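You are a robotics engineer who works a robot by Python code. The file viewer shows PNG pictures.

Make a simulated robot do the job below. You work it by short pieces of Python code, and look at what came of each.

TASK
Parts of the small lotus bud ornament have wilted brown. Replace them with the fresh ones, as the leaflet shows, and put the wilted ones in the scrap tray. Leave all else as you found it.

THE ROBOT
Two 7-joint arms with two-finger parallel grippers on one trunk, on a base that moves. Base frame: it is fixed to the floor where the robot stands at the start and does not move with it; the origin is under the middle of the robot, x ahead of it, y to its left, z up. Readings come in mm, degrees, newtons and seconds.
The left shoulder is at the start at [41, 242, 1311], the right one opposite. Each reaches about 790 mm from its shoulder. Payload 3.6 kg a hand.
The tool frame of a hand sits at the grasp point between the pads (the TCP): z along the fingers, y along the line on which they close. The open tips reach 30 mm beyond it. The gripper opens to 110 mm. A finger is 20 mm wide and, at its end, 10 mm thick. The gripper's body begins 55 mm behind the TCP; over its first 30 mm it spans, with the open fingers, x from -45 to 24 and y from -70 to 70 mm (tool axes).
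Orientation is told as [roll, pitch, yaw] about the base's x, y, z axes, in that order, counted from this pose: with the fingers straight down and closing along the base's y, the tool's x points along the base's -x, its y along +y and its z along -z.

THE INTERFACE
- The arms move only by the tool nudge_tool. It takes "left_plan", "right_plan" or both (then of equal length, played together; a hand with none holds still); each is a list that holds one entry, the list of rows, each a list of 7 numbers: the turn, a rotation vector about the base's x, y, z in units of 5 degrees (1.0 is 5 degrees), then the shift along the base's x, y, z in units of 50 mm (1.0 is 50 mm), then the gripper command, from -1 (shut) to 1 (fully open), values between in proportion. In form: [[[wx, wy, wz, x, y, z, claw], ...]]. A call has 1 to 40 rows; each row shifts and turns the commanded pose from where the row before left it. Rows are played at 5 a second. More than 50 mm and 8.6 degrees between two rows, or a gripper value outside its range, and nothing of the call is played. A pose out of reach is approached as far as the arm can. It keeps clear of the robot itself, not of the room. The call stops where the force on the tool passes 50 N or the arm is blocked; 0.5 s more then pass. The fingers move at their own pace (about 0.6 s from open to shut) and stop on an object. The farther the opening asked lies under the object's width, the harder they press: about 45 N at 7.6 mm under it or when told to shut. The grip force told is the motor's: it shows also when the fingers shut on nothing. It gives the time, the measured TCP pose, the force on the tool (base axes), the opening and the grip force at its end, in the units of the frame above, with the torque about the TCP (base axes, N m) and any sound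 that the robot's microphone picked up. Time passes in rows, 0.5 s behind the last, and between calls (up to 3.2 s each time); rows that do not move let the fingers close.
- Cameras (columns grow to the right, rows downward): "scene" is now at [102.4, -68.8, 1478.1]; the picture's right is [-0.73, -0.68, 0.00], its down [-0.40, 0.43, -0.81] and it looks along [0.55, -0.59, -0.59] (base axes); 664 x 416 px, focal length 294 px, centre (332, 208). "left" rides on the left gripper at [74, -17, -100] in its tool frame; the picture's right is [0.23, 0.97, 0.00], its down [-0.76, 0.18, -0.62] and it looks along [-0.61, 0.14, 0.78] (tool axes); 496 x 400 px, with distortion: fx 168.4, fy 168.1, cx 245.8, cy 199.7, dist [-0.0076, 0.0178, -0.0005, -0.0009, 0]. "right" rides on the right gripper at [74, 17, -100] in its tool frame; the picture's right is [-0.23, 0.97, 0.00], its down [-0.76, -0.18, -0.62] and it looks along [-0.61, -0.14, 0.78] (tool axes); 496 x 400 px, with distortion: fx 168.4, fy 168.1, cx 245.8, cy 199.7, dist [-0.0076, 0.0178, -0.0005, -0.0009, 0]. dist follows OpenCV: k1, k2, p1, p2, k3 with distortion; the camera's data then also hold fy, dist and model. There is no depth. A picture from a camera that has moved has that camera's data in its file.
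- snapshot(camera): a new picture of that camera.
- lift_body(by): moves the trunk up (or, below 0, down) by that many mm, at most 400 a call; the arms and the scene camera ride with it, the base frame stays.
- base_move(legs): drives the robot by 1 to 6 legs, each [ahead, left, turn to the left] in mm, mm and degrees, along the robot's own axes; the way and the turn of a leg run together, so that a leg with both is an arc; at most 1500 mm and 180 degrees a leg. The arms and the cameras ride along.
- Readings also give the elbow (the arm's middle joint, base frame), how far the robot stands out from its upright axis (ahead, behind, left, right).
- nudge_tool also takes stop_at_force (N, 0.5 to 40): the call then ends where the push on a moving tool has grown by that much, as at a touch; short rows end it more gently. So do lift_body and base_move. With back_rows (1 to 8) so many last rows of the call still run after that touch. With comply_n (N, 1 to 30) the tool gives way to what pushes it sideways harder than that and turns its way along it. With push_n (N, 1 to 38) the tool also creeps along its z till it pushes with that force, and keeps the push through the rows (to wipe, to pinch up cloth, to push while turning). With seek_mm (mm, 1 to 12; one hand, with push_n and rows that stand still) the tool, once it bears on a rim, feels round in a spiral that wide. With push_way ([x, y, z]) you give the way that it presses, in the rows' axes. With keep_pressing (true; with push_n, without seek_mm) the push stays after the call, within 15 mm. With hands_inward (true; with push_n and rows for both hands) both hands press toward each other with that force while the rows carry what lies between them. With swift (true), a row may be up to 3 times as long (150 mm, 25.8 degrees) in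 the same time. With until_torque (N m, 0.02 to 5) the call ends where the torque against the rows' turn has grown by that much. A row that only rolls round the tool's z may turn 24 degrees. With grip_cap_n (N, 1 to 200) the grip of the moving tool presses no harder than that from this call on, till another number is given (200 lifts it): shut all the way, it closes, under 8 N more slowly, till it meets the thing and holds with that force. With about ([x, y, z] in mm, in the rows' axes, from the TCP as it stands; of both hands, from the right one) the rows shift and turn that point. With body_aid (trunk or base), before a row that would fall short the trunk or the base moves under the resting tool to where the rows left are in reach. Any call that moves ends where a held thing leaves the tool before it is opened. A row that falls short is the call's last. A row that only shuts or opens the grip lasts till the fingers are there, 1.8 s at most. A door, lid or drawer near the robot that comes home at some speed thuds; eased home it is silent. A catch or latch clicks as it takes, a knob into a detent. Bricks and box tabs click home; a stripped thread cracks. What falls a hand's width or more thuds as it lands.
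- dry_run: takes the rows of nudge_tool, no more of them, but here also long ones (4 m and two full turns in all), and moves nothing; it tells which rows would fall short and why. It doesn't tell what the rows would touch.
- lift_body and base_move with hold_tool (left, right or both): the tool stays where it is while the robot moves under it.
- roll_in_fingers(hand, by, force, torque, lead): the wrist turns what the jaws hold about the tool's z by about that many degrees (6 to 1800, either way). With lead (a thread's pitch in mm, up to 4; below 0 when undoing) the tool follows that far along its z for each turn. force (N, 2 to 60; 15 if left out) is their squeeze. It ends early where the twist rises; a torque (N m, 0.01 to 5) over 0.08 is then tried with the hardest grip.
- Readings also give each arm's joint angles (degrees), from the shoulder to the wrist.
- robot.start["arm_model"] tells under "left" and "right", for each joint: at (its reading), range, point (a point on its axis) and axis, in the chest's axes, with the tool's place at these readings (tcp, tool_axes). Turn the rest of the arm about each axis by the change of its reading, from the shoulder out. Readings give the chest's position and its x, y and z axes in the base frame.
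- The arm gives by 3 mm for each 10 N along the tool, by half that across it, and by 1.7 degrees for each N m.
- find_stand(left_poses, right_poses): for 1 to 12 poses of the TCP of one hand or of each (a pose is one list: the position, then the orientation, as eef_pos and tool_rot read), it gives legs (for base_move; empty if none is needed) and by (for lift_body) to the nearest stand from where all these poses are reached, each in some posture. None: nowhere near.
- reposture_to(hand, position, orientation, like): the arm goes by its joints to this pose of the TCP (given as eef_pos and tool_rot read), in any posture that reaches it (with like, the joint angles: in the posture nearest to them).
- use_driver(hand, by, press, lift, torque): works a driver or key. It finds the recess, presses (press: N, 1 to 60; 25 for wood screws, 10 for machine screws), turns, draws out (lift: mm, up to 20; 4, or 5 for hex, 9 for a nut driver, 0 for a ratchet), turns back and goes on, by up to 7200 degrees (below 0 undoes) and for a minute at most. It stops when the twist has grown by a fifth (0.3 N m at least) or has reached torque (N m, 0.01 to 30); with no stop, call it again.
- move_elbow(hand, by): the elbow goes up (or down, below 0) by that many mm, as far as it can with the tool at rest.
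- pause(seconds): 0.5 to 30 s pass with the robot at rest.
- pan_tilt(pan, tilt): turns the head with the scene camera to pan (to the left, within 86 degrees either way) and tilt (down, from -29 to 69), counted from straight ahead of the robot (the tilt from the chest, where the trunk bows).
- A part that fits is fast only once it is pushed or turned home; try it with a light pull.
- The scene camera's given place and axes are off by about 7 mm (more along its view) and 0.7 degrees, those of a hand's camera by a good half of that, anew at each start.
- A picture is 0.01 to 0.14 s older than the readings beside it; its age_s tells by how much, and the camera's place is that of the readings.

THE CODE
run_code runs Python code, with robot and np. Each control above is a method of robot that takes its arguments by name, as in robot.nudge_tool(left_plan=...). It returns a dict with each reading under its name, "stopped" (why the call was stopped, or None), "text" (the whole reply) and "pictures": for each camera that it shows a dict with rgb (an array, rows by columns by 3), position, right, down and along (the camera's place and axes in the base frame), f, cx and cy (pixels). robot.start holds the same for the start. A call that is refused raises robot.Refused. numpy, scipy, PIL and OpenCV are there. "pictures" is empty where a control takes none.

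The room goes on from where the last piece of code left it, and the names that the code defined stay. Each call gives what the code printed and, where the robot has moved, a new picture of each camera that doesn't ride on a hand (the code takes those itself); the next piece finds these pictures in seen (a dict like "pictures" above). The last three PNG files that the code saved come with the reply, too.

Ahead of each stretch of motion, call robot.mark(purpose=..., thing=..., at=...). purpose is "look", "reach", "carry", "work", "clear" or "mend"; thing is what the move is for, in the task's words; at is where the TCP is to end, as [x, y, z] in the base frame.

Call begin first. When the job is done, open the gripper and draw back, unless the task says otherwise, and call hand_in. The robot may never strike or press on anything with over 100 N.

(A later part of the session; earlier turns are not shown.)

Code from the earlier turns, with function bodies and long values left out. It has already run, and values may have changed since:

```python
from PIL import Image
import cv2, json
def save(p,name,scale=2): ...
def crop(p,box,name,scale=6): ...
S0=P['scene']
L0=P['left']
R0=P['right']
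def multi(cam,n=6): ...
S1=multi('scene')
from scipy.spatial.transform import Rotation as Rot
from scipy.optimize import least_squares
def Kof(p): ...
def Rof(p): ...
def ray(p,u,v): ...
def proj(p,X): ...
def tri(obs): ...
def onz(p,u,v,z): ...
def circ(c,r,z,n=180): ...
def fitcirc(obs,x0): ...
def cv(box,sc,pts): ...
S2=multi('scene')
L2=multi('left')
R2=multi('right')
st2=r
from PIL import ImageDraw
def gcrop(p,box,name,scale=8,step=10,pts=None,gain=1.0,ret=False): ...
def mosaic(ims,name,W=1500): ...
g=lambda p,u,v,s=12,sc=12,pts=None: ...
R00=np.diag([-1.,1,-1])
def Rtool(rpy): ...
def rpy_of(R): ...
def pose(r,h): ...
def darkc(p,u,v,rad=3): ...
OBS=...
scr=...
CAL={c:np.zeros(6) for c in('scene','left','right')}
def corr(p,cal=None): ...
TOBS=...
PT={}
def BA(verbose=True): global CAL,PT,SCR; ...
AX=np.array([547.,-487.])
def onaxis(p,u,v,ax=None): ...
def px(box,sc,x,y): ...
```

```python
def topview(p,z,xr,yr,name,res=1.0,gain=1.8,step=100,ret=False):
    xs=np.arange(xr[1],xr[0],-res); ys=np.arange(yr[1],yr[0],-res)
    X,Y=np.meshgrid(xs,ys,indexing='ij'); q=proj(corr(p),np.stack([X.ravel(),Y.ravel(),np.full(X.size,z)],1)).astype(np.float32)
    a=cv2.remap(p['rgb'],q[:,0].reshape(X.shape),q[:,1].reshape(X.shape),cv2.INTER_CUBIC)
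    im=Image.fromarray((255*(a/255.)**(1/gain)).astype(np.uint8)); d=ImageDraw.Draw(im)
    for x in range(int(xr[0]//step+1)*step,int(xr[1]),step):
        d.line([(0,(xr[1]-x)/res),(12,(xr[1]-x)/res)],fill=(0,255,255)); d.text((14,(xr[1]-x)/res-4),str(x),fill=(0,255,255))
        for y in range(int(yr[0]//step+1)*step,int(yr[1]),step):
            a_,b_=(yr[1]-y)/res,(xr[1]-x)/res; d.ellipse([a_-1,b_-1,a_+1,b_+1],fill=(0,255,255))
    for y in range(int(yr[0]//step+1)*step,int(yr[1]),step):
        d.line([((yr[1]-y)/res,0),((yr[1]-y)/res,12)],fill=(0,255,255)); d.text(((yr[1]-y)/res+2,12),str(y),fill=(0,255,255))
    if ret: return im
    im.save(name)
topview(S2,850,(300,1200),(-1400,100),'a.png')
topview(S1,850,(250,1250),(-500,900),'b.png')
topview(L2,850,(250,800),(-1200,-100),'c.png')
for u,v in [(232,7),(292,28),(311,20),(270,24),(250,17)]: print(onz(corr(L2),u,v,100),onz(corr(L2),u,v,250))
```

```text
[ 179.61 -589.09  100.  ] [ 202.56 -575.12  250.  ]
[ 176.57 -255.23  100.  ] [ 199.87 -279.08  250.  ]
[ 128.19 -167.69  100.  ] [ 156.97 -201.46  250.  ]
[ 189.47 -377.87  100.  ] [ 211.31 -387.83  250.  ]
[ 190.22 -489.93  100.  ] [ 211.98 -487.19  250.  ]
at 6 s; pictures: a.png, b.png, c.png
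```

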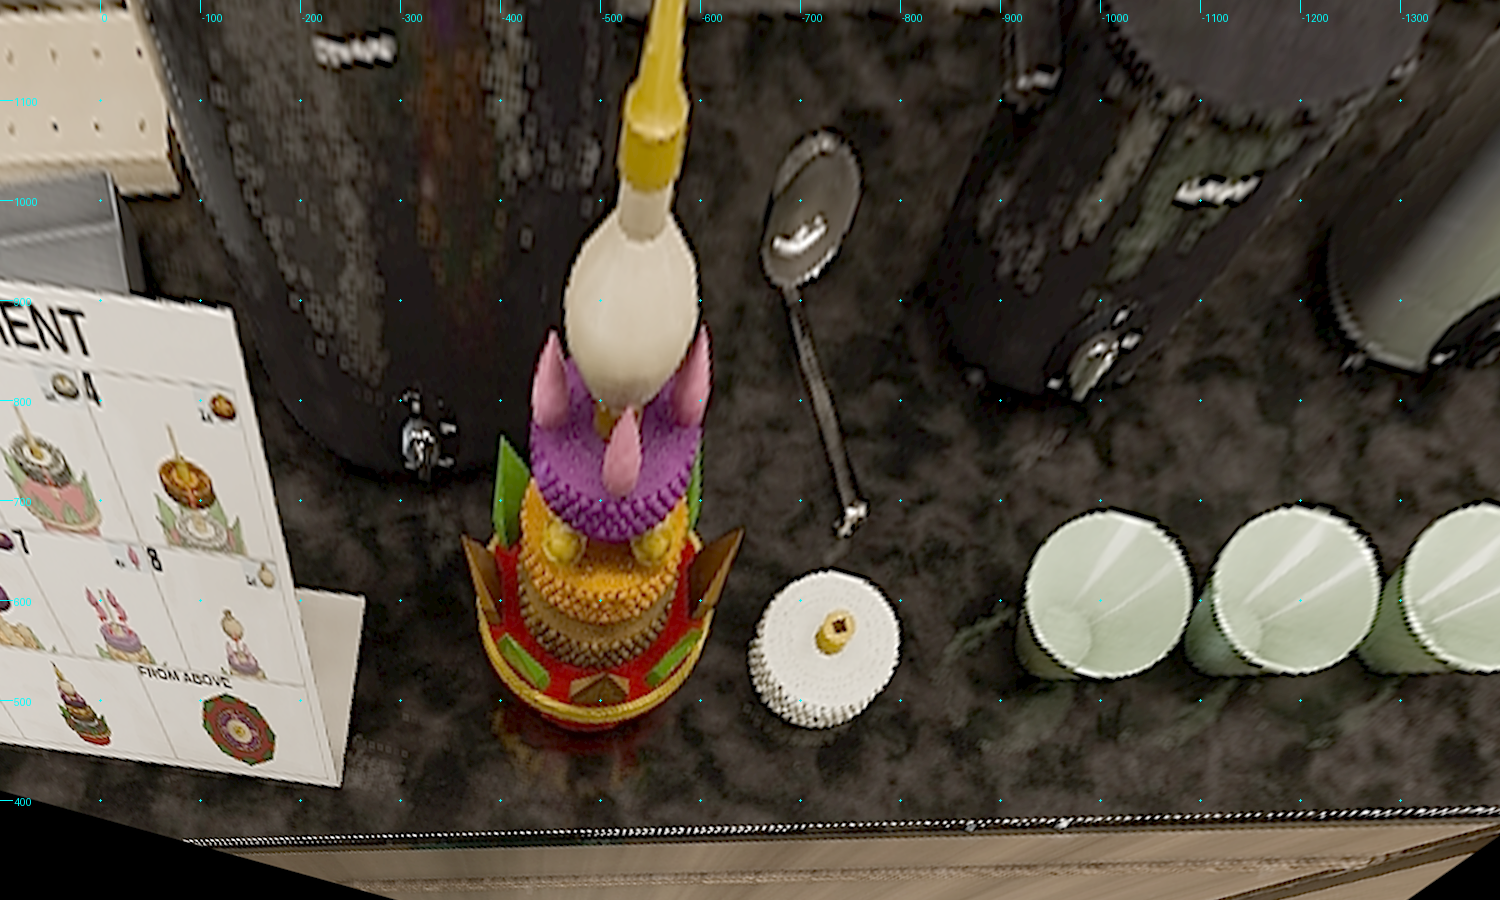

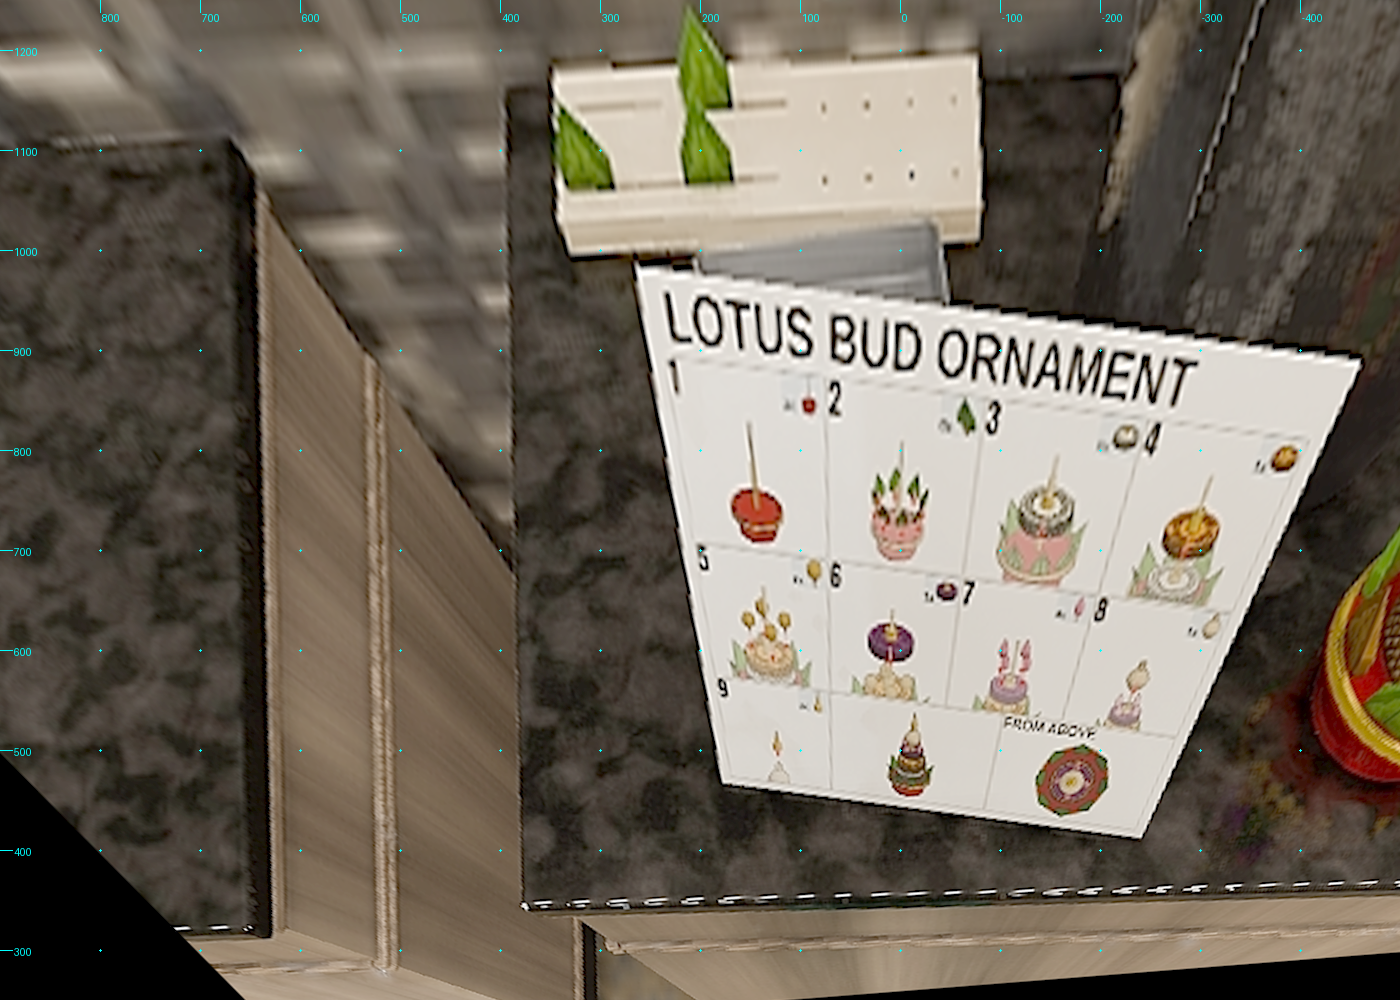

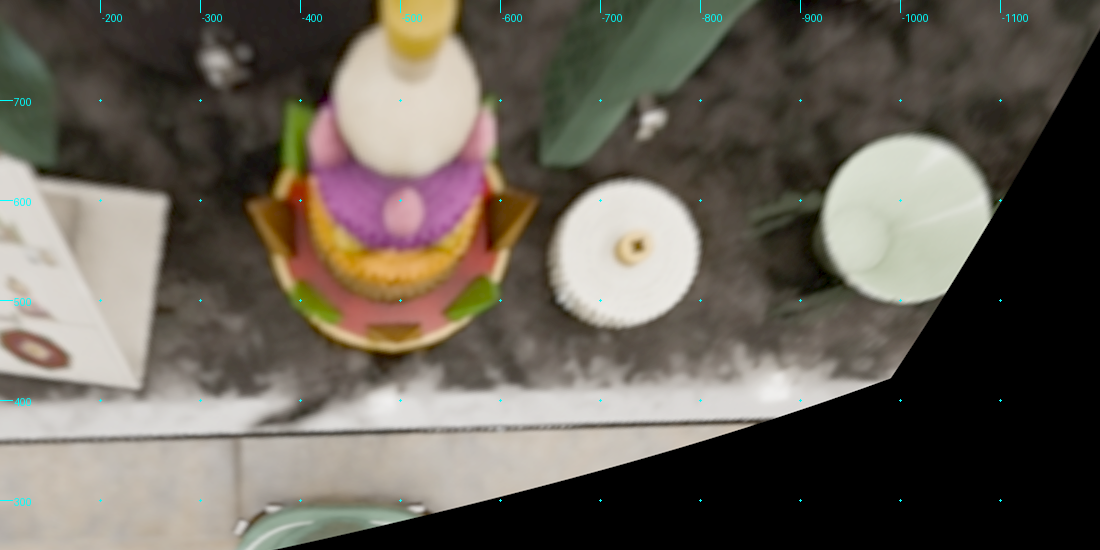

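```python
AM=robot.start['arm_model']
def fk(h,q):
    m=AM[h]; R=np.eye(3); t=np.zeros(3); pts=[];axs=[]
    for i in range(7):
        a=np.array(m['axis'][i]); a=a/np.linalg.norm(a); p=np.array(m['point'][i])
        pts.append(R@p+t); axs.append(R@a)
        Ri=Rot.from_rotvec(a*np.radians(q[i]-m['at'][i])).as_matrix()
        t=R@(p-Ri@p)+t; R=R@Ri
    return R@np.array(m['tcp'])+t,R@np.array(m['tool_axes']).T,np.array(pts),np.array(axs)
def chest(r): return np.array(r['chest position']),np.array(r['chest axes']).T
def ik(h,pos,R,q0,ch,iters=80):
    c,C=ch; p=C.T@(np.array(pos)-c); Rc=C.T@R; q=np.array(q0,float); rg=np.array(AM[h]['range'])
    for _ in range(iters):
        t,Rr,pts,axs=fk(h,q); e=np.concatenate([p-t,300*Rot.from_matrix(Rc@Rr.T).as_rotvec()])
        if np.linalg.norm(e)<.3: break
        J=np.concatenate([np.cross(axs,t-pts).T,300*axs.T])
        w=np.clip(np.minimum(q-rg[:,0],rg[:,1]-q)/20,0.05,1)
        Jw=J*w; dq=w*(Jw.T@np.linalg.solve(Jw@Jw.T+200*np.eye(6),e))
        dq*=min(1,0.35/np.abs(dq).max()); q=np.clip(q+np.degrees(dq),rg[:,0],rg[:,1])
    return q,np.linalg.norm(e)
def Raz(az,dip,camtop=True):
    # fingers point toward azimuth az (deg), dip below horizontal
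    a,d=np.radians([az,dip]); z=np.array([np.cos(a)*np.cos(d),np.sin(a)*np.cos(d),-np.sin(d)])
    x=np.array([np.cos(a)*np.sin(d),np.sin(a)*np.sin(d),np.cos(d)])*(1 if camtop else -1)
    return np.stack([x,np.cross(z,x),z],1)
def sols(h,pos,R,ch,n=25,seed=0):
    rng=np.random.default_rng(seed); rg=np.array(AM[h]['range']); out=[]
    for _ in range(n):
        q,e=ik(h,pos,R,rng.uniform(rg[:,0],rg[:,1]),ch)
        if e<1: out.append((np.minimum(q-rg[:,0],rg[:,1]-q).min(),q,ch[0]+ch[1]@fk(h,q)[2][3]))
    out.sort(key=lambda s:-s[0]); return out
ST=st2
for h,pos,az,dip in (('left',[530,-487,1085],0,30),('left',[530,-487,1230],0,30),('left',[420,-325,900],0,30),('right',[530,-487,1030],0,35),('right',[430,-850,900],0,35)):
    for top in (True,False):
        print(h,pos,top)
        for m,q,e in sols(h,pos,Raz(az,dip,top),chest(ST),14)[:3]: print('   ',round(m),q.round(),e.round())
```

```text
left [530, -487, 1085] True
    17 [ 65.   0. -83.  89. 147. 108.  48.] [ 317. -202. 1165.]
    0 [ 25. -23. -37.  89. 115.  85.  12.] [ 168. -314. 1059.]
    0 [  25.  -23.  -37.   89.  -16.  -85. -119.] [ 167. -314. 1059.]
left [530, -487, 1085] False
    8 [  74.    1.  -92.   89.  156.  107. -122.] [ 334. -200. 1204.]
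    3 [  28.  -20.  -40.   89.  116.   88. -167.] [ 179. -302. 1059.]
    2 [ 107.  -13. -130.   89. -162.   83.  -76.] [ 336. -266. 1364.]
left [530, -487, 1230] True
    1 [ 87.   1. -81.  95. 163. 120.  42.] [ 351. -201. 1280.]
    0 [ 111.   -1. -106.   95. -164.   99.   74.] [ 339. -208. 1399.]
    0 [ 47. -23. -40.  95. 113. 117.  -5.] [ 250. -314. 1123.]
left [530, -487, 1230] False
    2 [  63.   -9.  -56.   95.  129.  127. -170.] [ 312. -248. 1171.]
    0 [ 111.   -1. -106.   95. -164.   99. -106.] [ 339. -208. 1399.]
    0 [ 111.   -1. -106.   95. -164.   99. -106.] [ 340. -208. 1398.]
left [420, -325, 900] True
    2 [  80.    7. -145.  106.   38. -107.   -2.] [ 338. -156. 1214.]
    0 [-17. -23.  -9. 106. 143.  32.  -3.] [ -31. -302. 1032.]
    0 [ -17.  -23.   -9.  106.  -20.  -32. -167.] [ -31. -302. 1032.]
left [420, -325, 900] False
    25 [  -6.    5.  -33.  106.  124.   55. -147.] [  14. -165.  998.]
right [530, -487, 1030] True
    0 [ 11. -23. -14. 105. 131.  73. -13.] [ 109. -531. 1033.]
    0 [  11.  -23.  -14.  105.   -9.  -73. -153.] [ 109. -531. 1033.]
right [530, -487, 1030] False
    9 [  28.    8.  -42.  105.  138.   92. -163.] [ 190. -685. 1036.]
right [430, -850, 900] True
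    43 [ -11.   59.  -19.  101.    4.  -25. -111.] [  26. -921. 1139.]
    22 [ 19.  73. -62. 101. 142.  32. 101.] [  84. -950. 1202.]
    11 [  -9.   15.   23.  101. -153.   50.  -40.] [   3. -750. 1013.]
right [430, -850, 900] False
    6 [  -4.   65.  -31.  101.  158.   27. -104.] [  46. -937. 1165.]
    2 [   3.   -4.   42.  101. -162.   69.  109.] [  61. -655.  998.]
    0 [  85.    3.  147.  101.   12.  -96. -118.] [ 345. -693. 1242.]
at 6 s; pictures: none, as the robot has not moved
```

```python
def rodb(a,th):
    K=np.array([[0,-a[2],a[1]],[a[2],0,-a[0]],[-a[1],a[0],0]])
    return np.eye(3)+np.sin(th)[:,None,None]*K+(1-np.cos(th))[:,None,None]*(K@K)
def fkb(h,Q):
    m=AM[h]; n=len(Q); R=np.tile(np.eye(3),(n,1,1)); t=np.zeros((n,3)); pts=[];axs=[]
    for i in range(7):
        a=np.array(m['axis'][i]); a=a/np.linalg.norm(a); p=np.array(m['point'][i])
        pts.append(R@p+t); axs.append(R@a)
        Ri=rodb(a,np.radians(Q[:,i]-m['at'][i]))
        t=np.einsum('nij,nj->ni',R,p-Ri@p)+t; R=R@Ri
    return R@np.array(m['tcp'])+t,R@np.array(m['tool_axes']).T,np.stack(pts,1),np.stack(axs,1)
def ikb(h,pos,R,Q,ch,iters=60,center=0.0):
    c,C=ch; p=C.T@(np.array(pos,float)-c); Rc=C.T@R; Q=np.array(Q,float); rg=np.array(AM[h]['range'])
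    for it in range(iters):
        t,Rr,pts,axs=fkb(h,Q); e=np.concatenate([p-t,300*Rot.from_matrix(Rc@Rr.transpose(0,2,1)).as_rotvec()],1)
        J=np.concatenate([np.cross(axs,t[:,None]-pts),300*axs],2).transpose(0,2,1)
        Ji=J.transpose(0,2,1)@np.linalg.inv(J@J.transpose(0,2,1)+100*np.eye(6))
        dq=np.einsum('nij,nj->ni',Ji,e)
        if center and it<iters-8:
            gq=center*(np.exp(-(Q-rg[:,0])/15)-np.exp(-(rg[:,1]-Q)/15))
            dq+=gq-np.einsum('nij,nj->ni',Ji@J,gq)
        dq*=np.minimum(1,0.4/(1e-9+np.abs(dq).max(1)))[:,None]; Q=np.clip(Q+np.degrees(dq),rg[:,0],rg[:,1])
    t,Rr,pts,axs=fkb(h,Q); e=np.concatenate([p-t,300*Rot.from_matrix(Rc@Rr.transpose(0,2,1)).as_rotvec()],1)
    return Q,np.linalg.norm(e,axis=1),pts@C.T+c
def sols(h,pos,R,ch,n=120):
    rng=np.random.default_rng(0); rg=np.array(AM[h]['range'])
    Q,e,pts=ikb(h,pos,R,rng.uniform(rg[:,0],rg[:,1],(n,7)),ch,80,0.5)
    mg=np.minimum(Q-rg[:,0],rg[:,1]-Q); mg[:,3]=np.minimum(Q[:,3]+10,rg[3,1]-Q[:,3]); m=mg.min(1); out=[]
    for i in np.argsort(-m):
        if e[i]<1.5 and all(np.abs(Q[i]-o[1]).max()>50 for o in out): out.append((m[i],Q[i],pts[i,3]))
    return out
def show(h,pos,R,ch,k=3):
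    s=sols(h,pos,R,ch)
    print(h,np.round(pos),' | '.join(f"m{m:.0f} {q.round().astype(int).tolist()} el{e.round().astype(int).tolist()}" for m,q,e in s[:k]))
def chat(x,y,hd=0,z=1311,bow=20,pitch=3.4):
    Rz=Rot.from_euler('z',hd,degrees=True).as_matrix()
    return np.array([x,y,z])+Rz@[bow,0,0],Rz@Rot.from_euler('y',-pitch,degrees=True).as_matrix()
print(chat(0,-418)[1],chest(ST)[1])
for by in (-420,-330,-250):
  for top in (True,False):
    print('base y',by,'top',top)
    for pos,az,dip in (([530,-487,1085],1.5,35),([530,-487,1240],1.5,35),([530,-487,975],1.5,35),([525,-716,900],0,35),([425,-1045,900],0,35)):
        show('right',pos,Raz(az,dip if top else 47,top),chat(0,by),2)
```

```text
[[ 1.    0.   -0.06]
 [ 0.    1.    0.  ]
 [ 0.06  0.    1.  ]] [[ 1.   -0.    0.06]
 [ 0.    1.   -0.  ]
 [-0.06  0.    1.  ]]
base y -420 top True
right [ 530 -487 1085] m34 [42, 20, -61, 110, 34, -104, -86] el[263, -745, 1109] | m25 [27, 8, -42, 110, 139, 102, 10] el[215, -688, 1054]
right [ 530 -487 1240] m30 [77, 25, -72, 114, 72, -118, -66] el[332, -766, 1270] | m28 [49, 6, -40, 114, 133, 136, -11] el[300, -676, 1139]
right [ 530 -487  975] m47 [50, 24, -87, 97, 25, -86, -68] el[279, -760, 1136] | m23 [20, 11, -47, 97, 141, 80, 28] el[181, -701, 1036]
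right [ 525 -716  900] m50 [13, 43, -44, 94, 8, -46, -107] el[129, -858, 1086] | m10 [53, 51, -103, 94, 154, 52, 94] el[218, -887, 1188]
right [  425 -1045   900] m62 [-4, 69, -32, 64, -6, 17, -110] el[63, -948, 1187] | m58 [-8, 41, 22, 64, -105, 45, -71] el[47, -875, 1083]
base y -420 top False
right [ 530 -487 1085] m38 [46, 18, -57, 106, 53, -113, 95] el[280, -734, 1125] | m12 [22, -11, -23, 106, 127, 113, 160] el[192, -589, 1049]
right [ 530 -487 1240] m37 [81, 23, -71, 107, 88, -120, 112] el[336, -759, 1292] | m30 [116, 22, -112, 107, -134, 80, -113] el[306, -755, 1449]
right [ 530 -487  975] m46 [52, 23, -82, 96, 42, -89, 103] el[287, -755, 1144] | m9 [31, 15, -55, 96, 155, 93, -153] el[229, -719, 1069]
right [ 525 -716  900] m50 [8, 29, -21, 94, 31, -63, 42] el[119, -802, 1044] | m50 [36, 50, -72, 94, 29, -53, 82] el[187, -884, 1149]
right [  425 -1045   900] m68 [26, 77, -71, 66, -25, 14, 104] el[96, -959, 1230] | m63 [-3, 40, 25, 66, 81, -61, -28] el[68, -871, 1081]
base y -330 top True
right [ 530 -487 1085] m27 [33, 32, -48, 117, 35, -96, -98] el[219, -717, 1101] | m18 [16, 10, -23, 117, 146, 96, -5] el[169, -612, 1030]
right [ 530 -487 1240] m23 [40, 9, -22, 121, 135, 135, -26] el[272, -609, 1106] | m23 [64, 37, -56, 121, 69, -115, -80] el[290, -740, 1227]
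right [ 530 -487  975] m39 [24, 30, -52, 105, 16, -75, -100] el[183, -708, 1070] | m13 [12, 18, -33, 105, 151, 73, 20] el[142, -655, 1028]
right [ 525 -716  900] m56 [17, 55, -50, 88, 7, -31, -103] el[126, -813, 1133] | m17 [8, -6, 34, 88, 41, -60, 150] el[127, -558, 1012]
right [  425 -1045   900] 
base y -330 top False
right [ 530 -487 1085] m31 [36, 27, -43, 113, 53, -109, 82] el[237, -697, 1104] | m18 [19, -5, -11, 113, 134, 115, 150] el[185, -537, 1037]
right [ 530 -487 1240] m30 [82, 40, -72, 114, 88, -109, 102] el[297, -749, 1301] | m27 [115, 39, -112, 114, -137, 78, -121] el[273, -746, 1427]
right [ 530 -487  975] m41 [23, 24, -43, 103, 33, -88, 71] el[191, -683, 1062] | m12 [8, -11, -5, 103, 144, 85, 157] el[128, -510, 1018]
right [ 525 -716  900] m56 [6, 35, -12, 88, 42, -56, 27] el[108, -744, 1060] | m56 [39, 59, -76, 88, 32, -37, 73] el[169, -825, 1182]
right [  425 -1045   900] m21 [31, 50, 18, 11, 91, -62, -66] el[172, -817, 1170] | m21 [44, 47, 117, 11, 134, 66, 68] el[172, -817, 1170]
base y -250 top True
right [ 530 -487 1085] m25 [26, 43, -38, 119, 39, -85, -107] el[179, -689, 1114] | m25 [68, 56, -91, 119, 38, -74, -77] el[227, -734, 1249]
right [ 530 -487 1240] m21 [35, 8, -5, 123, 137, 134, -42] el[255, -530, 1088] | m21 [52, 45, -39, 123, 69, -109, -96] el[243, -701, 1198]
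right [ 530 -487  975] m37 [19, 41, -45, 107, 19, -65, -107] el[154, -679, 1089] | m1 [53, 51, -91, 107, 163, 64, 72] el[223, -714, 1190]
right [ 525 -716  900] m65 [36, 64, -79, 79, -16, -17, -71] el[148, -759, 1190] | m26 [13, 3, 41, 79, 50, -64, 143] el[149, -529, 1021]
right [  425 -1045   900] 
base y -250 top False
right [ 530 -487 1085] m29 [27, 34, -29, 115, 55, -104, 68] el[198, -653, 1096] | m29 [64, 54, -79, 115, 59, -81, 90] el[233, -726, 1238]
right [ 530 -487 1240] m28 [64, 46, -48, 116, 87, -116, 89] el[260, -702, 1240] | m28 [113, 53, -110, 116, -136, 76, -132] el[231, -724, 1398]
right [ 530 -487  975] m39 [16, 30, -29, 105, 37, -82, 57] el[156, -635, 1059] | m39 [51, 49, -81, 105, 40, -68, 90] el[225, -709, 1185]
right [ 525 -716  900] m66 [7, 43, -12, 78, 56, -48, 14] el[111, -699, 1089] | m66 [40, 64, -76, 78, 45, -23, 52] el[157, -758, 1197]
right [  425 -1045   900]
at 6 s; pictures: none, as the robot has not moved
```

```python
from scipy.spatial.transform import Slerp
from scipy.ndimage import gaussian_filter1d
def chat(x,y,hd=0,z=1311,bow=20,pitch=3.4):
    Rz=Rot.from_euler('z',hd,degrees=True).as_matrix()
    return np.array([x,y,z])+Rz@[bow,0,0],Rz@Rot.from_euler('y',pitch,degrees=True).as_matrix()
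GR={'left':110.,'right':110.}
def claw(o): return float(np.clip(o/55.-1,-1,1))
def path(h,wps,v=40.,w=7.,blend=20.,n=None,st=None,ease=True,start=None):
    """wps: list of (pos,R or None,opening or None); returns list of (pos,R,opening) per row"""
    p0,R0_=start if start is not None else pose(st or ST,h); Ps=[p0];Rs=[R0_];Gs=[GR[h]]
    for p,R,gp in wps:
        Ps.append(np.array(p,float));Rs.append(Rs[-1] if R is None else R);Gs.append(Gs[-1] if gp is None else gp)
    c=[0]
    for i in range(1,len(Ps)):
        a=np.degrees(Rot.from_matrix(Rs[i]@Rs[i-1].T).magnitude())
        c.append(c[-1]+max(np.linalg.norm(Ps[i]-Ps[i-1])/v,a/w,1e-3))
    c=np.array(c); N=1000; s=np.linspace(0,c[-1],N); pad=N
    Pd=np.stack([np.interp(s,c,np.array(Ps)[:,k]) for k in range(3)],1)
    q=Slerp(c,Rot.from_matrix(Rs))(s).as_quat()
    for i in range(1,N):
        if q[i]@q[i-1]<0:q[i]*=-1
    def sm(A):
        if len(wps)<2 or not blend: return A
        B=np.concatenate([2*A[0]-A[:0:-1],A,2*A[-1]-A[-2::-1]]); return gaussian_filter1d(B,min(blend/v/c[-1]*N,N/5),axis=0)[N-1:2*N-1]
    Pd=sm(Pd); q=sm(q); Gd=np.interp(s,c,Gs)
    if n is None: n=max(1,int(np.ceil(c[-1]+(1.5 if ease else 0))))
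    vel=np.ones(n)
    if ease and n>=3:
        vel[0]=.5; vel[-1]=.35; vel[-2]=min(vel[-2],.75)
    u=np.cumsum(vel)/vel.sum(); idx=np.round(u*(N-1)).astype(int)
    return [(Pd[i],Rot.from_quat(q[i]).as_matrix(),Gd[i]) for i in idx],(p0,R0_)
def torows(tr,start):
    p,R=start; rows=[]
    for P_,R_,G_ in tr:
        rows.append([*(np.degrees(Rot.from_matrix(R_@R.T).as_rotvec())/5).tolist(),*((P_-p)/50).tolist(),claw(G_)]); p,R=P_,R_
    return rows
def rep(r,hs=('left','right')):
    if r.get('stopped'): print('STOPPED:',r['stopped'])
    for h in hs: print(h,'pos',r[h+'_eef_pos'],'rot',r[h+'_tool_rot'],'F',r[h+'_force'],'T',r[h+'_wrist_torque'],'open',r[h+'_opening'],'gf',r[h+'_grasp_force'],'q',np.round(r[h+'_joint angles']).astype(int).tolist(),'el',np.round(r[h+'_elbow']).astype(int).tolist())
    known=('time','left_','right_','trunk','robot x','stands','chest','head')
    for l in r['text'].split('\n'):
        if not l.startswith(known): print('  >>',l)
def mv(h,wps,dry=False,hold=0,quiet=False,**kw):
    global ST
    pk={k:kw.pop(k) for k in ('v','w','blend','n','ease','start') if k in kw}
    tr,s0=path(h,wps,**pk); tr+= [tr[-1]]*hold; rows=torows(tr,s0)
    if dry:
        r=robot.dry_run(**{h+'_plan':[rows]}); print(len(rows),'rows:',r['text']); return r
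    r=robot.nudge_tool(**{h+'_plan':[rows]},**kw); ST=r; GR[h]=tr[-1][2]
    if not quiet:
        rep(r,(h,)); t,R=pose(r,h); print('   err',(t-tr[-1][0]).round(1),np.degrees(Rot.from_matrix(R@tr[-1][1].T).as_rotvec()).round(1))
    return r
def grip(h,o,n=1,**kw):
    global ST
    r=robot.nudge_tool(**{h+'_plan':[[[0,0,0,0,0,0,claw(o)]]*n]},**kw); ST=r; GR[h]=o; rep(r,(h,)); return r
def shot(cam,n=4):
    p=multi(cam,n); p['cam']=cam; p['st']=ST; return p
c,C=chest(ST); print(c+C@fk('left',ST['left_joint angles'])[0],ST['left_eef_pos'])
RF=Raz(-35,70,False); zf=RF[:,2]
GF=np.array([547,-487,1186.])-30*zf
mv('left',[(GF-66*zf,RF,50),(GF,None,None),(GF+[0,0,110],None,None),([400,-400,1300],None,None),(np.array([402,-388,858])-30*zf,None,None)],dry=True)
robot.mark(purpose='reach',thing='gold finial',at=GF.tolist())
mv('left',[(GF-66*zf,RF,50)])
L3=shot('left');S3=shot('scene')
save(L3,'a.png',2.5)
```

```text
[ 448.85 -449.98 1326.14] [450.5, -450.3, 1325.7]
27 rows: left hand would fall short: row 10, 11 (row 10: joint 7 at its end (1 is at the shoulder); short by 32.0 mm and 0.0 degrees; another posture of the arm reaches the last pose; with body_aid the robot looks for a place from which the rows are in reach)
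left pos [519.4, -469.0, 1277.4] rot [0.1, -20.1, -35.1] F [-0.7, -0.5, 0.1] T [0.01, 0.0, -0.04] open 49.8 gf 0.2 q [120, 5, -101, 74, -98, 86, -172] el [321, -179, 1444]
  >> left joints allow a turn about the tool's z of: [0.0, -350.0]
   err [-0.7 -0.8  1.2] [ 0.  -0.1 -0.1]
at 8 s; pictures: scene, a.png
```

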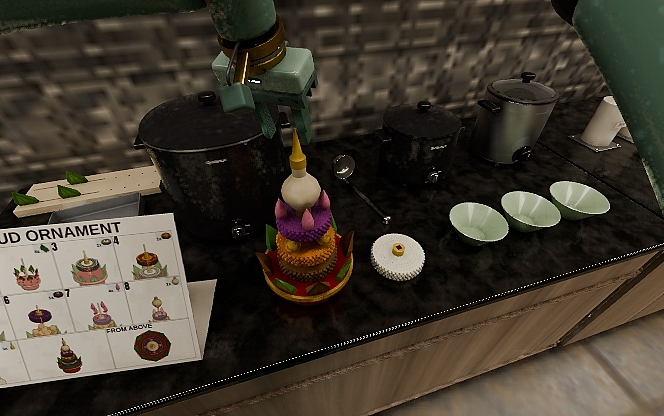

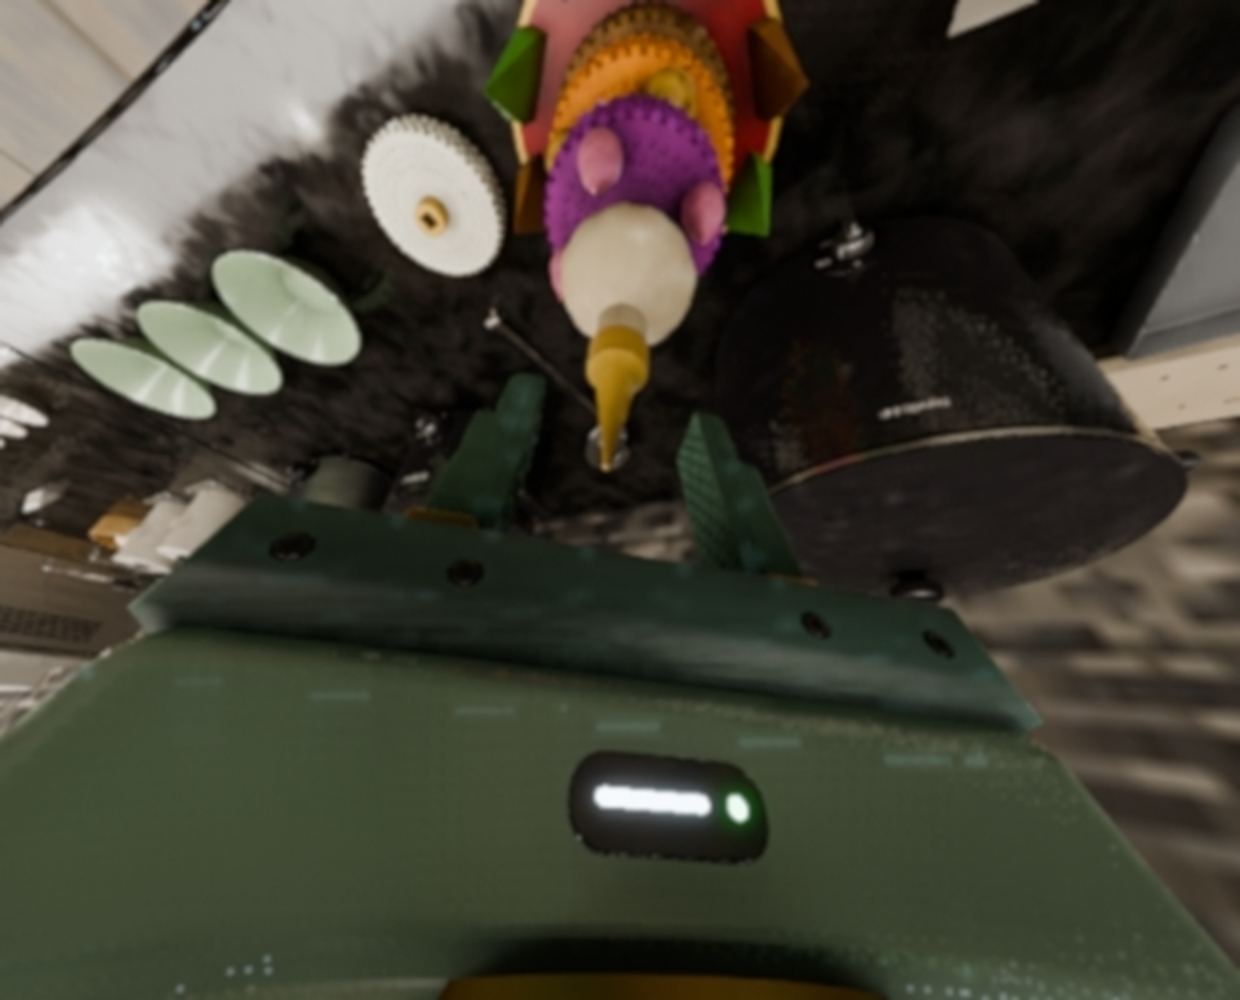

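```python
def overlay(p,items,box,name,scale=8,gain=1.2,ret=False):
    pts=np.concatenate([proj(corr(p),X) for X in items]); return gcrop(p,box,name,scale,10,pts=pts,gain=gain,ret=ret)
def fingerpts(st,h,o):
    t,R=pose(st,h); X=[]
    for s in(-1,1):
        for z in np.arange(0,31,2.): X+=[[10,s*o/2,z],[-10,s*o/2,z]]
        for x in np.arange(-10,11,2.): X+=[[x,s*o/2,30],[x,s*(o/2+10),30]]
    return t+np.array(X)@R.T
ORN=lambda A=None:[circ(AX if A is None else A,r,z,36) for r,z in((14,1196.5),(14,1179.5),(12,1162),(37,1128),(56,1055))]+[[[*(AX if A is None else A),1250]]]
overlay(L3,ORN()+[fingerpts(ST,'left',49.8)],(185,30,325,215),'a.png',6)
gcrop(L3,(135,0,335,120),'b.png',7,gain=1.3)
for az in (-15,-5,5):
    RF=Raz(az,70,False); zf=RF[:,2]; GF=np.array([547,-487,1186.])-30*zf
    mv('left',[(GF,RF,None),(GF+[0,0,110],None,None),([400,-400,1300],None,None),(np.array([402,-388,858])-30*zf,None,None)],dry=True)
```

```text
22 rows: every row is in reach
23 rows: every row is in reach
25 rows: every row is in reach
at 8 s; pictures: scene, a.png, b.png
```

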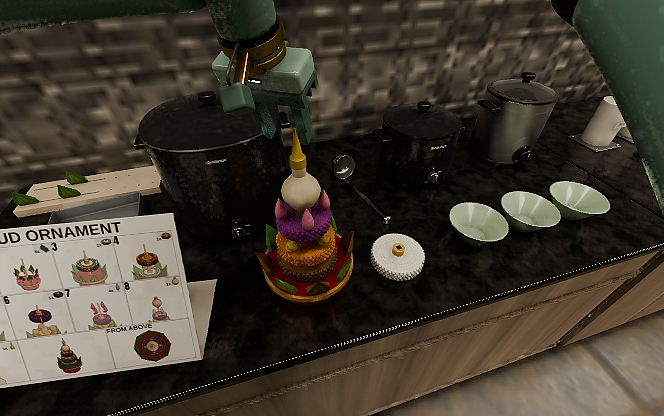

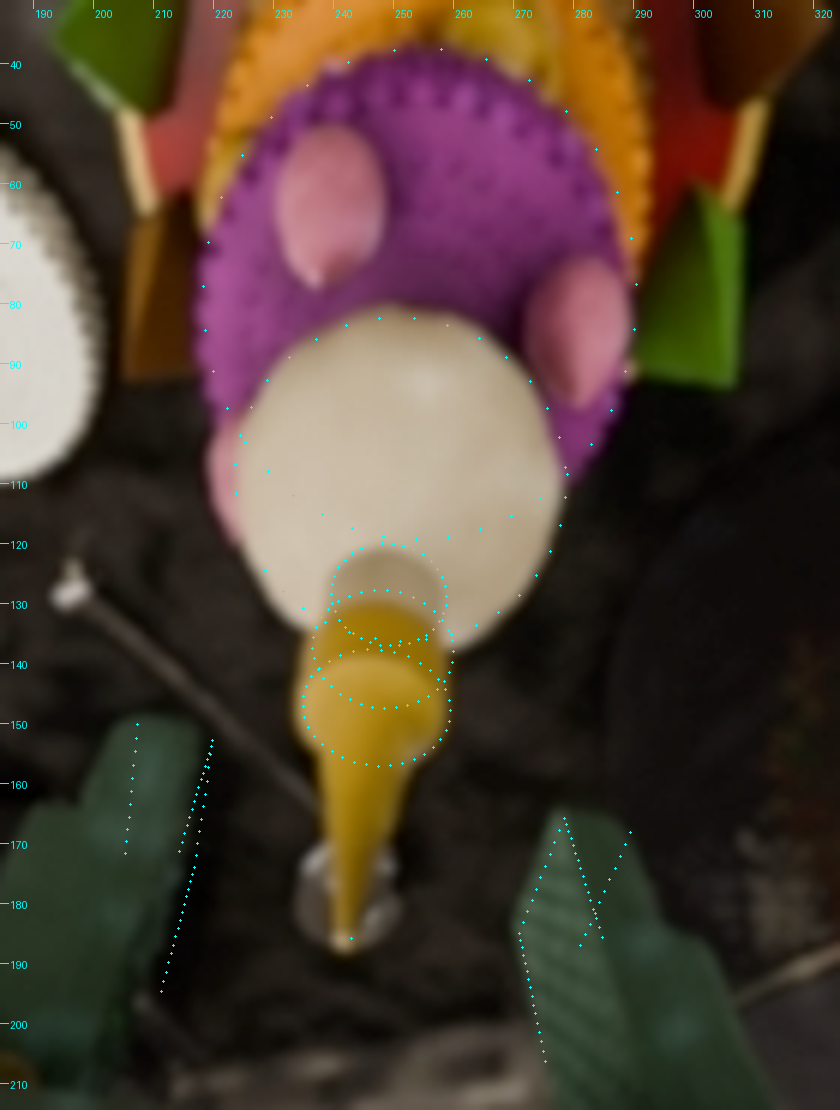

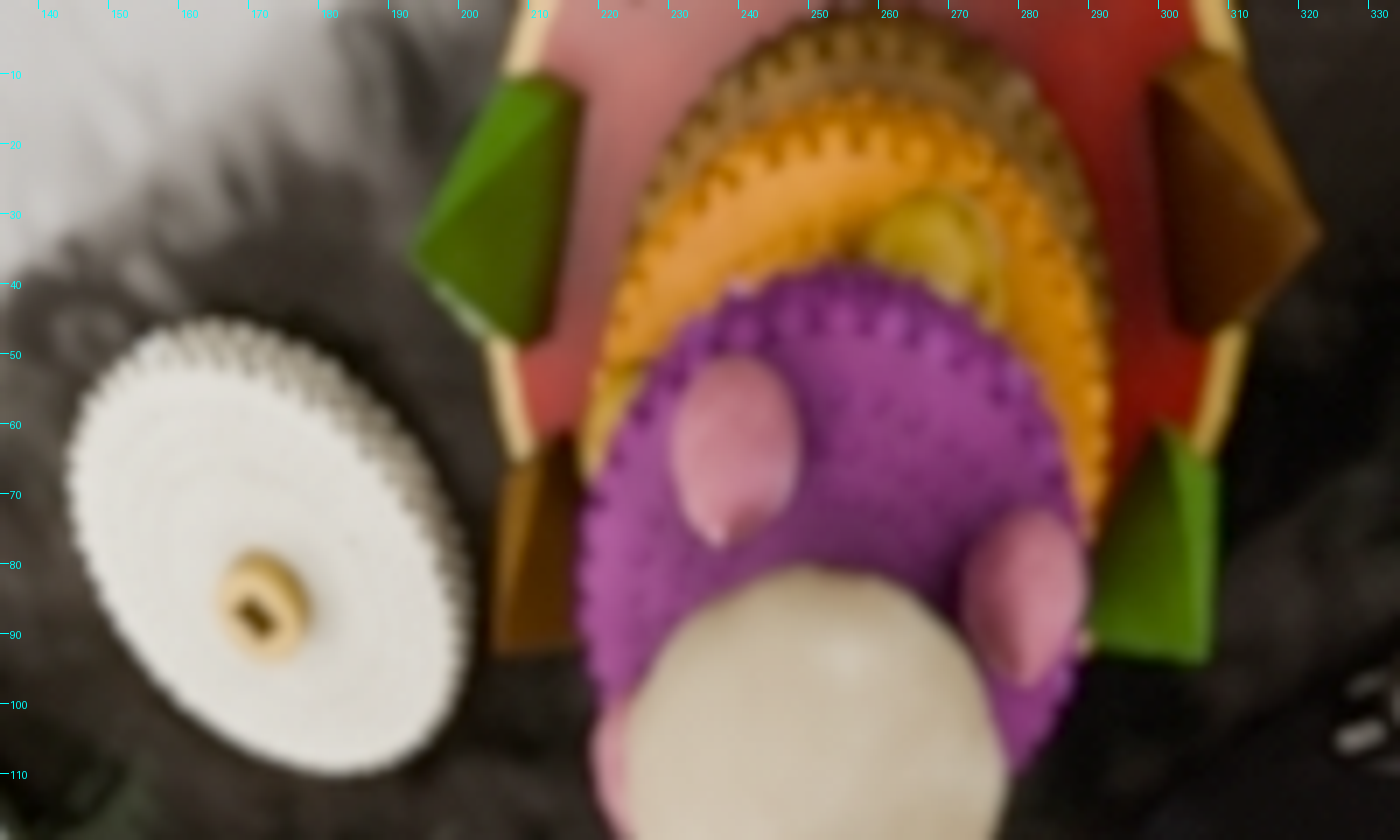

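```python
OBS['tip'].append((L3,241.8,186.8)); OBS['whub'].append((L3,171,87.8))
OBS['w95'].append((L3,323.3,33)); OBS['w275'].append((L3,204.8,93)); OBS['g50'].append((L3,307,94.3))
OBS['pk181']=[(S2,306.8,208.6),(L3,237.2,77.2),(S0,*px((260,110),6,440,443))]
OBS['pk91']=[(S2,278.6,198.3),(L3,280.6,97.3),(S0,*px((260,110),6,279,447)),(S1,*px((510,150),6,610,337))]
OBS['g230']=[(L3,192.8,35.5),(S0,360.8,218.7),(S1,*px((510,150),6,912,833))]
TOBS+=[(L3,'left',(10,24.9,30),277.2,164.3),(L3,'left',(10,-24.9,30),218.3,150.3)]
BA()
```

```text
{'scene': array([-6.58,  4.43, -5.47,  0.11,  0.03, -0.65]), 'left': array([-0.13,  6.48,  1.54,  0.21,  0.05,  0.04]), 'right': array([-1.53,  3.35,  1.36,  0.49, -0.01,  0.04])} [ 24.03  45.47  24.99 -65.23]
tip [ 545.9 -487.  1254.4] [ 0.2 -0.1  0.   0.1 -0.4 -0.2  0.1 -0.3  0.3  0.2]
whub [ 539.7 -715.7  900.3] [ 0.8  0.  -0.1  0.3 -0.3  0.3 -0.1  0.1  0.2  0.1  0.4 -0. ]
lfTR [ 562.8 -259.6 1115.6] [-0.2 -0.3  0.6  0.1  0.4  0.1 -0.   0.4]
lfBR [ 411.3 -238.8  857.5] [ 0.9 -0.1 -0.1 -0.4  0.1 -0.1 -0.2  0.7 -0.2  0.6 -0.   0.2]
lfTL [ 615.2  158.  1120.3] [-0.2 -1.3 -0.1 -0.5 -0.1 -0.5]
lfBL [463.7 176.6 858.4] [-0.1  0.7 -0.3 -0.1  0.1  0.5  0.1  0.6]
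lfback [ 604.1 -264.9  855. ] [ 0.5 -0.5  1.4 -0.1  0.5 -0.2 -0.2 -0.2]
h11 [1043.1   72.6  873.5] [ 0.3 -0.2  0.1  0.1 -0.1  0.1]
h13 [1042.7  -11.3  875.7] [ 0.1  0.1  0.  -0.1 -0.1  0. ]
h14 [1047.5  -53.4  873.3] [ 0.1  0.3  0.  -0.1 -0.1 -0.1]
h21 [1114.3   74.5  872.7] [ 0.  -0.1  0.   0.2 -0.1 -0.1]
h24 [1117.3  -51.1  873.5] [-0.1  0.3 -0.   0.1 -0.1 -0.3]
fA [1018.9  300.9  934.3] [ 0.  -0.4  0.   0.3]
fB [1016.7  180.   937.3] [-0.   0.1 -0.  -0.1]
fC [1095.9  185.5  937. ] [-0.   0.1 -0.  -0.1]
rkFLb [1010.1  334.7  845.6] [ 0.  -0.1  0.   0.1]
rkFLt [1010.1  335.7  869.5] [ 0.  -0.3  0.   0.2]
rkFRb [1014.3  -78.6  852. ] [-0.3  0.1 -0.   0.1  0.1 -0.4]
trBL [950.1 195.6 887.3] [ 0.  -0.6  0.1  0.5]
trBR [974.5 -33.2 889.4] [ 0.5  0.5  0.1  0.2 -0.7 -0.3]
w95 [ 543.1 -376.8  992.5] [-0.3 -0.1 -0.3 -0.6  0.1  0.1]
w275 [ 549.4 -597.   989.6] [ 0.2  0.1 -0.3  0.8  0.7 -0.3  0.7 -0.5]
g50 [ 622.5 -407.7  990.5] [-0.2  0.1 -0.4 -0.1 -0.4 -0.4 -0.2 -0.3 -0.4 -0.5]
pk181 [ 505.  -489.2 1118.3] [-0.1  0.1 -0.3 -0.  -0.6 -0.1]
pk91 [ 546.  -445.  1119.1] [ 0.1  0.1  0.3  0.2  0.4  0.2  0.1 -0. ]
g230 [ 471.5 -567.5  986.9] [ 0.2  0.   0.7 -0.7 -0.2  0.2]
[-0.   0.6  0.4 -0.7  0.1  0.  -0.5 -0.3 -0.3  0.8  0.3 -0.6 -0.2 -0.2  0.4  0.1 -0.6  0.6  0.  -0.5 -0.2 -0.   0.2 -0.  -0.8  1.  -0.1 -0.9 -0.5  0.1 -0.3
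  0.3  0.5 -0.3  2.   1.1]
at 8 s; pictures: none, as the robot has not moved
```

```python
AX=np.array([546.,-487.])
print([onaxis(S2,*px((245,120),6,x,y)) for x,y in [(270,228),(366,222),(274,280),(371,272),(286,330),(367,322)]])
RF=Raz(-10,70,False); zf=RF[:,2]; GF=np.array([*AX,1189.5])-30*zf
mv('left',[(GF-22*zf,RF,46),(GF,None,40)],v=30,hold=2)
L4=shot('left')
overlay(L4,[circ(AX,14,1200.5,36),circ(AX,14,1183.5,36),[[*AX,1254.4]],fingerpts(ST,'left',ST['left_opening'])],(185,100,325,240),'a.png',7)
```

```text
[(12.9, 1201.4), (14.0, 1200.8), (13.6, 1184.1), (14.2, 1184.0), (11.9, 1166.3), (11.9, 1166.6)]
left pos [535.0, -485.9, 1217.8] rot [0.0, -20.1, -9.9] F [-0.5, 0.1, -0.7] T [-0.01, -0.05, 0.0] open 39.9 gf 0.1 q [116, -3, -107, 68, -104, 85, -145] el [330, -222, 1421]
  >> left joints allow a turn about the tool's z of: [20.0, -340.0]
   err [-0.9 -0.7  0.1] [-0.  -0.1  0.1]
at 10 s; pictures: scene, a.png
```

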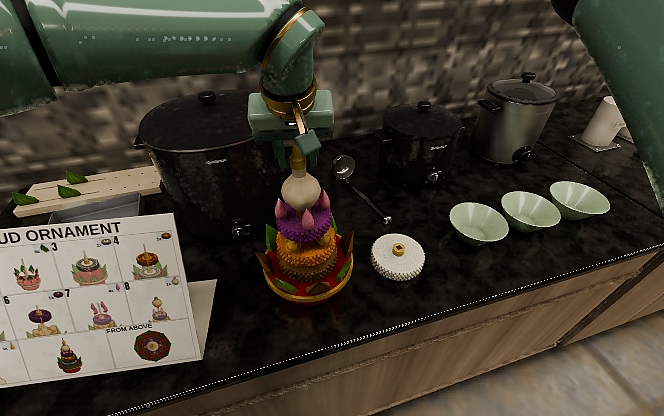

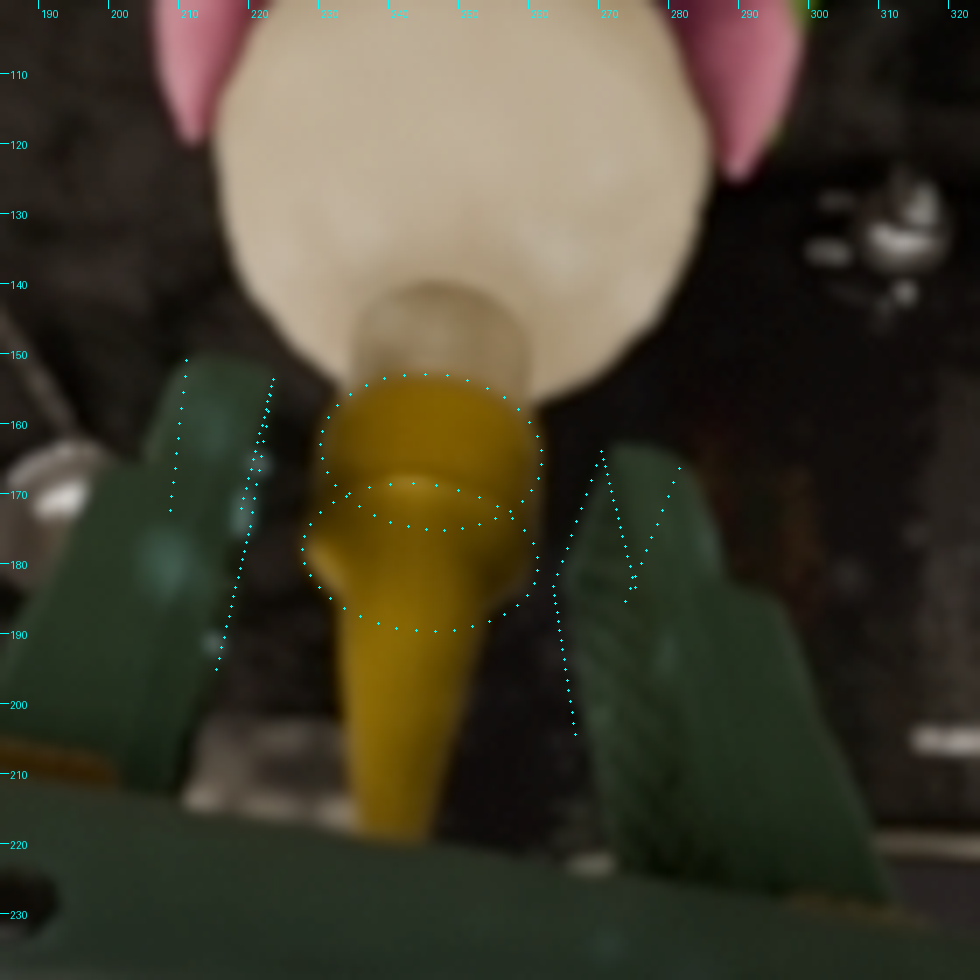

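```python
r=grip('left',0,grip_cap_n=25)
FIN_G=pose(ST,'left')
robot.mark(purpose='work',thing='gold finial',at=(FIN_G[0]+[0,0,12]).tolist())
mv('left',[(FIN_G[0]+[0,0,12],None,None)],n=4,ease=False,stop_at_force=10,hold=2)
L5=shot('left');S5=shot('scene')
mosaic([gcrop(L4,(170,0,330,230),None,4,ret=True,gain=1.3),gcrop(L5,(170,0,330,230),None,4,ret=True,gain=1.3)],'a.png')
mosaic([gcrop(S2,(245,120,365,315),None,5,ret=True,gain=1.3),gcrop(S5,(245,120,365,315),None,5,ret=True,gain=1.3)],'b.png')
```

```text
left pos [535.3, -485.6, 1217.8] rot [0.1, -20.0, -9.9] F [2.6, -1.4, -1.2] T [0.01, -0.06, 0.03] open 27.0 gf 22.2 q [116, -3, -107, 69, -104, 85, -144] el [329, -222, 1421]
  >> left joints allow a turn about the tool's z of: [20.0, -340.0]
STOPPED: stopped in row 3 (left hand): the force on the tool changed by as much as was asked; the commanded pose now lies on the row's line, as far along as the tool got
left pos [534.9, -485.5, 1218.7] rot [0.0, -19.8, -10.1] F [1.4, -0.3, 0.0] T [-0.02, 0.03, 0.01] open 27.0 gf 21.6 q [116, -3, -107, 68, -104, 86, -145] el [330, -220, 1421]
  >> left joints allow a turn about the tool's z of: [20.0, -340.0]
  >> stopped in row 3 (left hand): the force on the tool changed by as much as was asked; the commanded pose now lies on the row's line, as far along as the tool got
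   err [ -0.4   0.1 -11.1] [-0.1  0.2 -0.2]
at 13 s; pictures: scene, a.png, b.png
```

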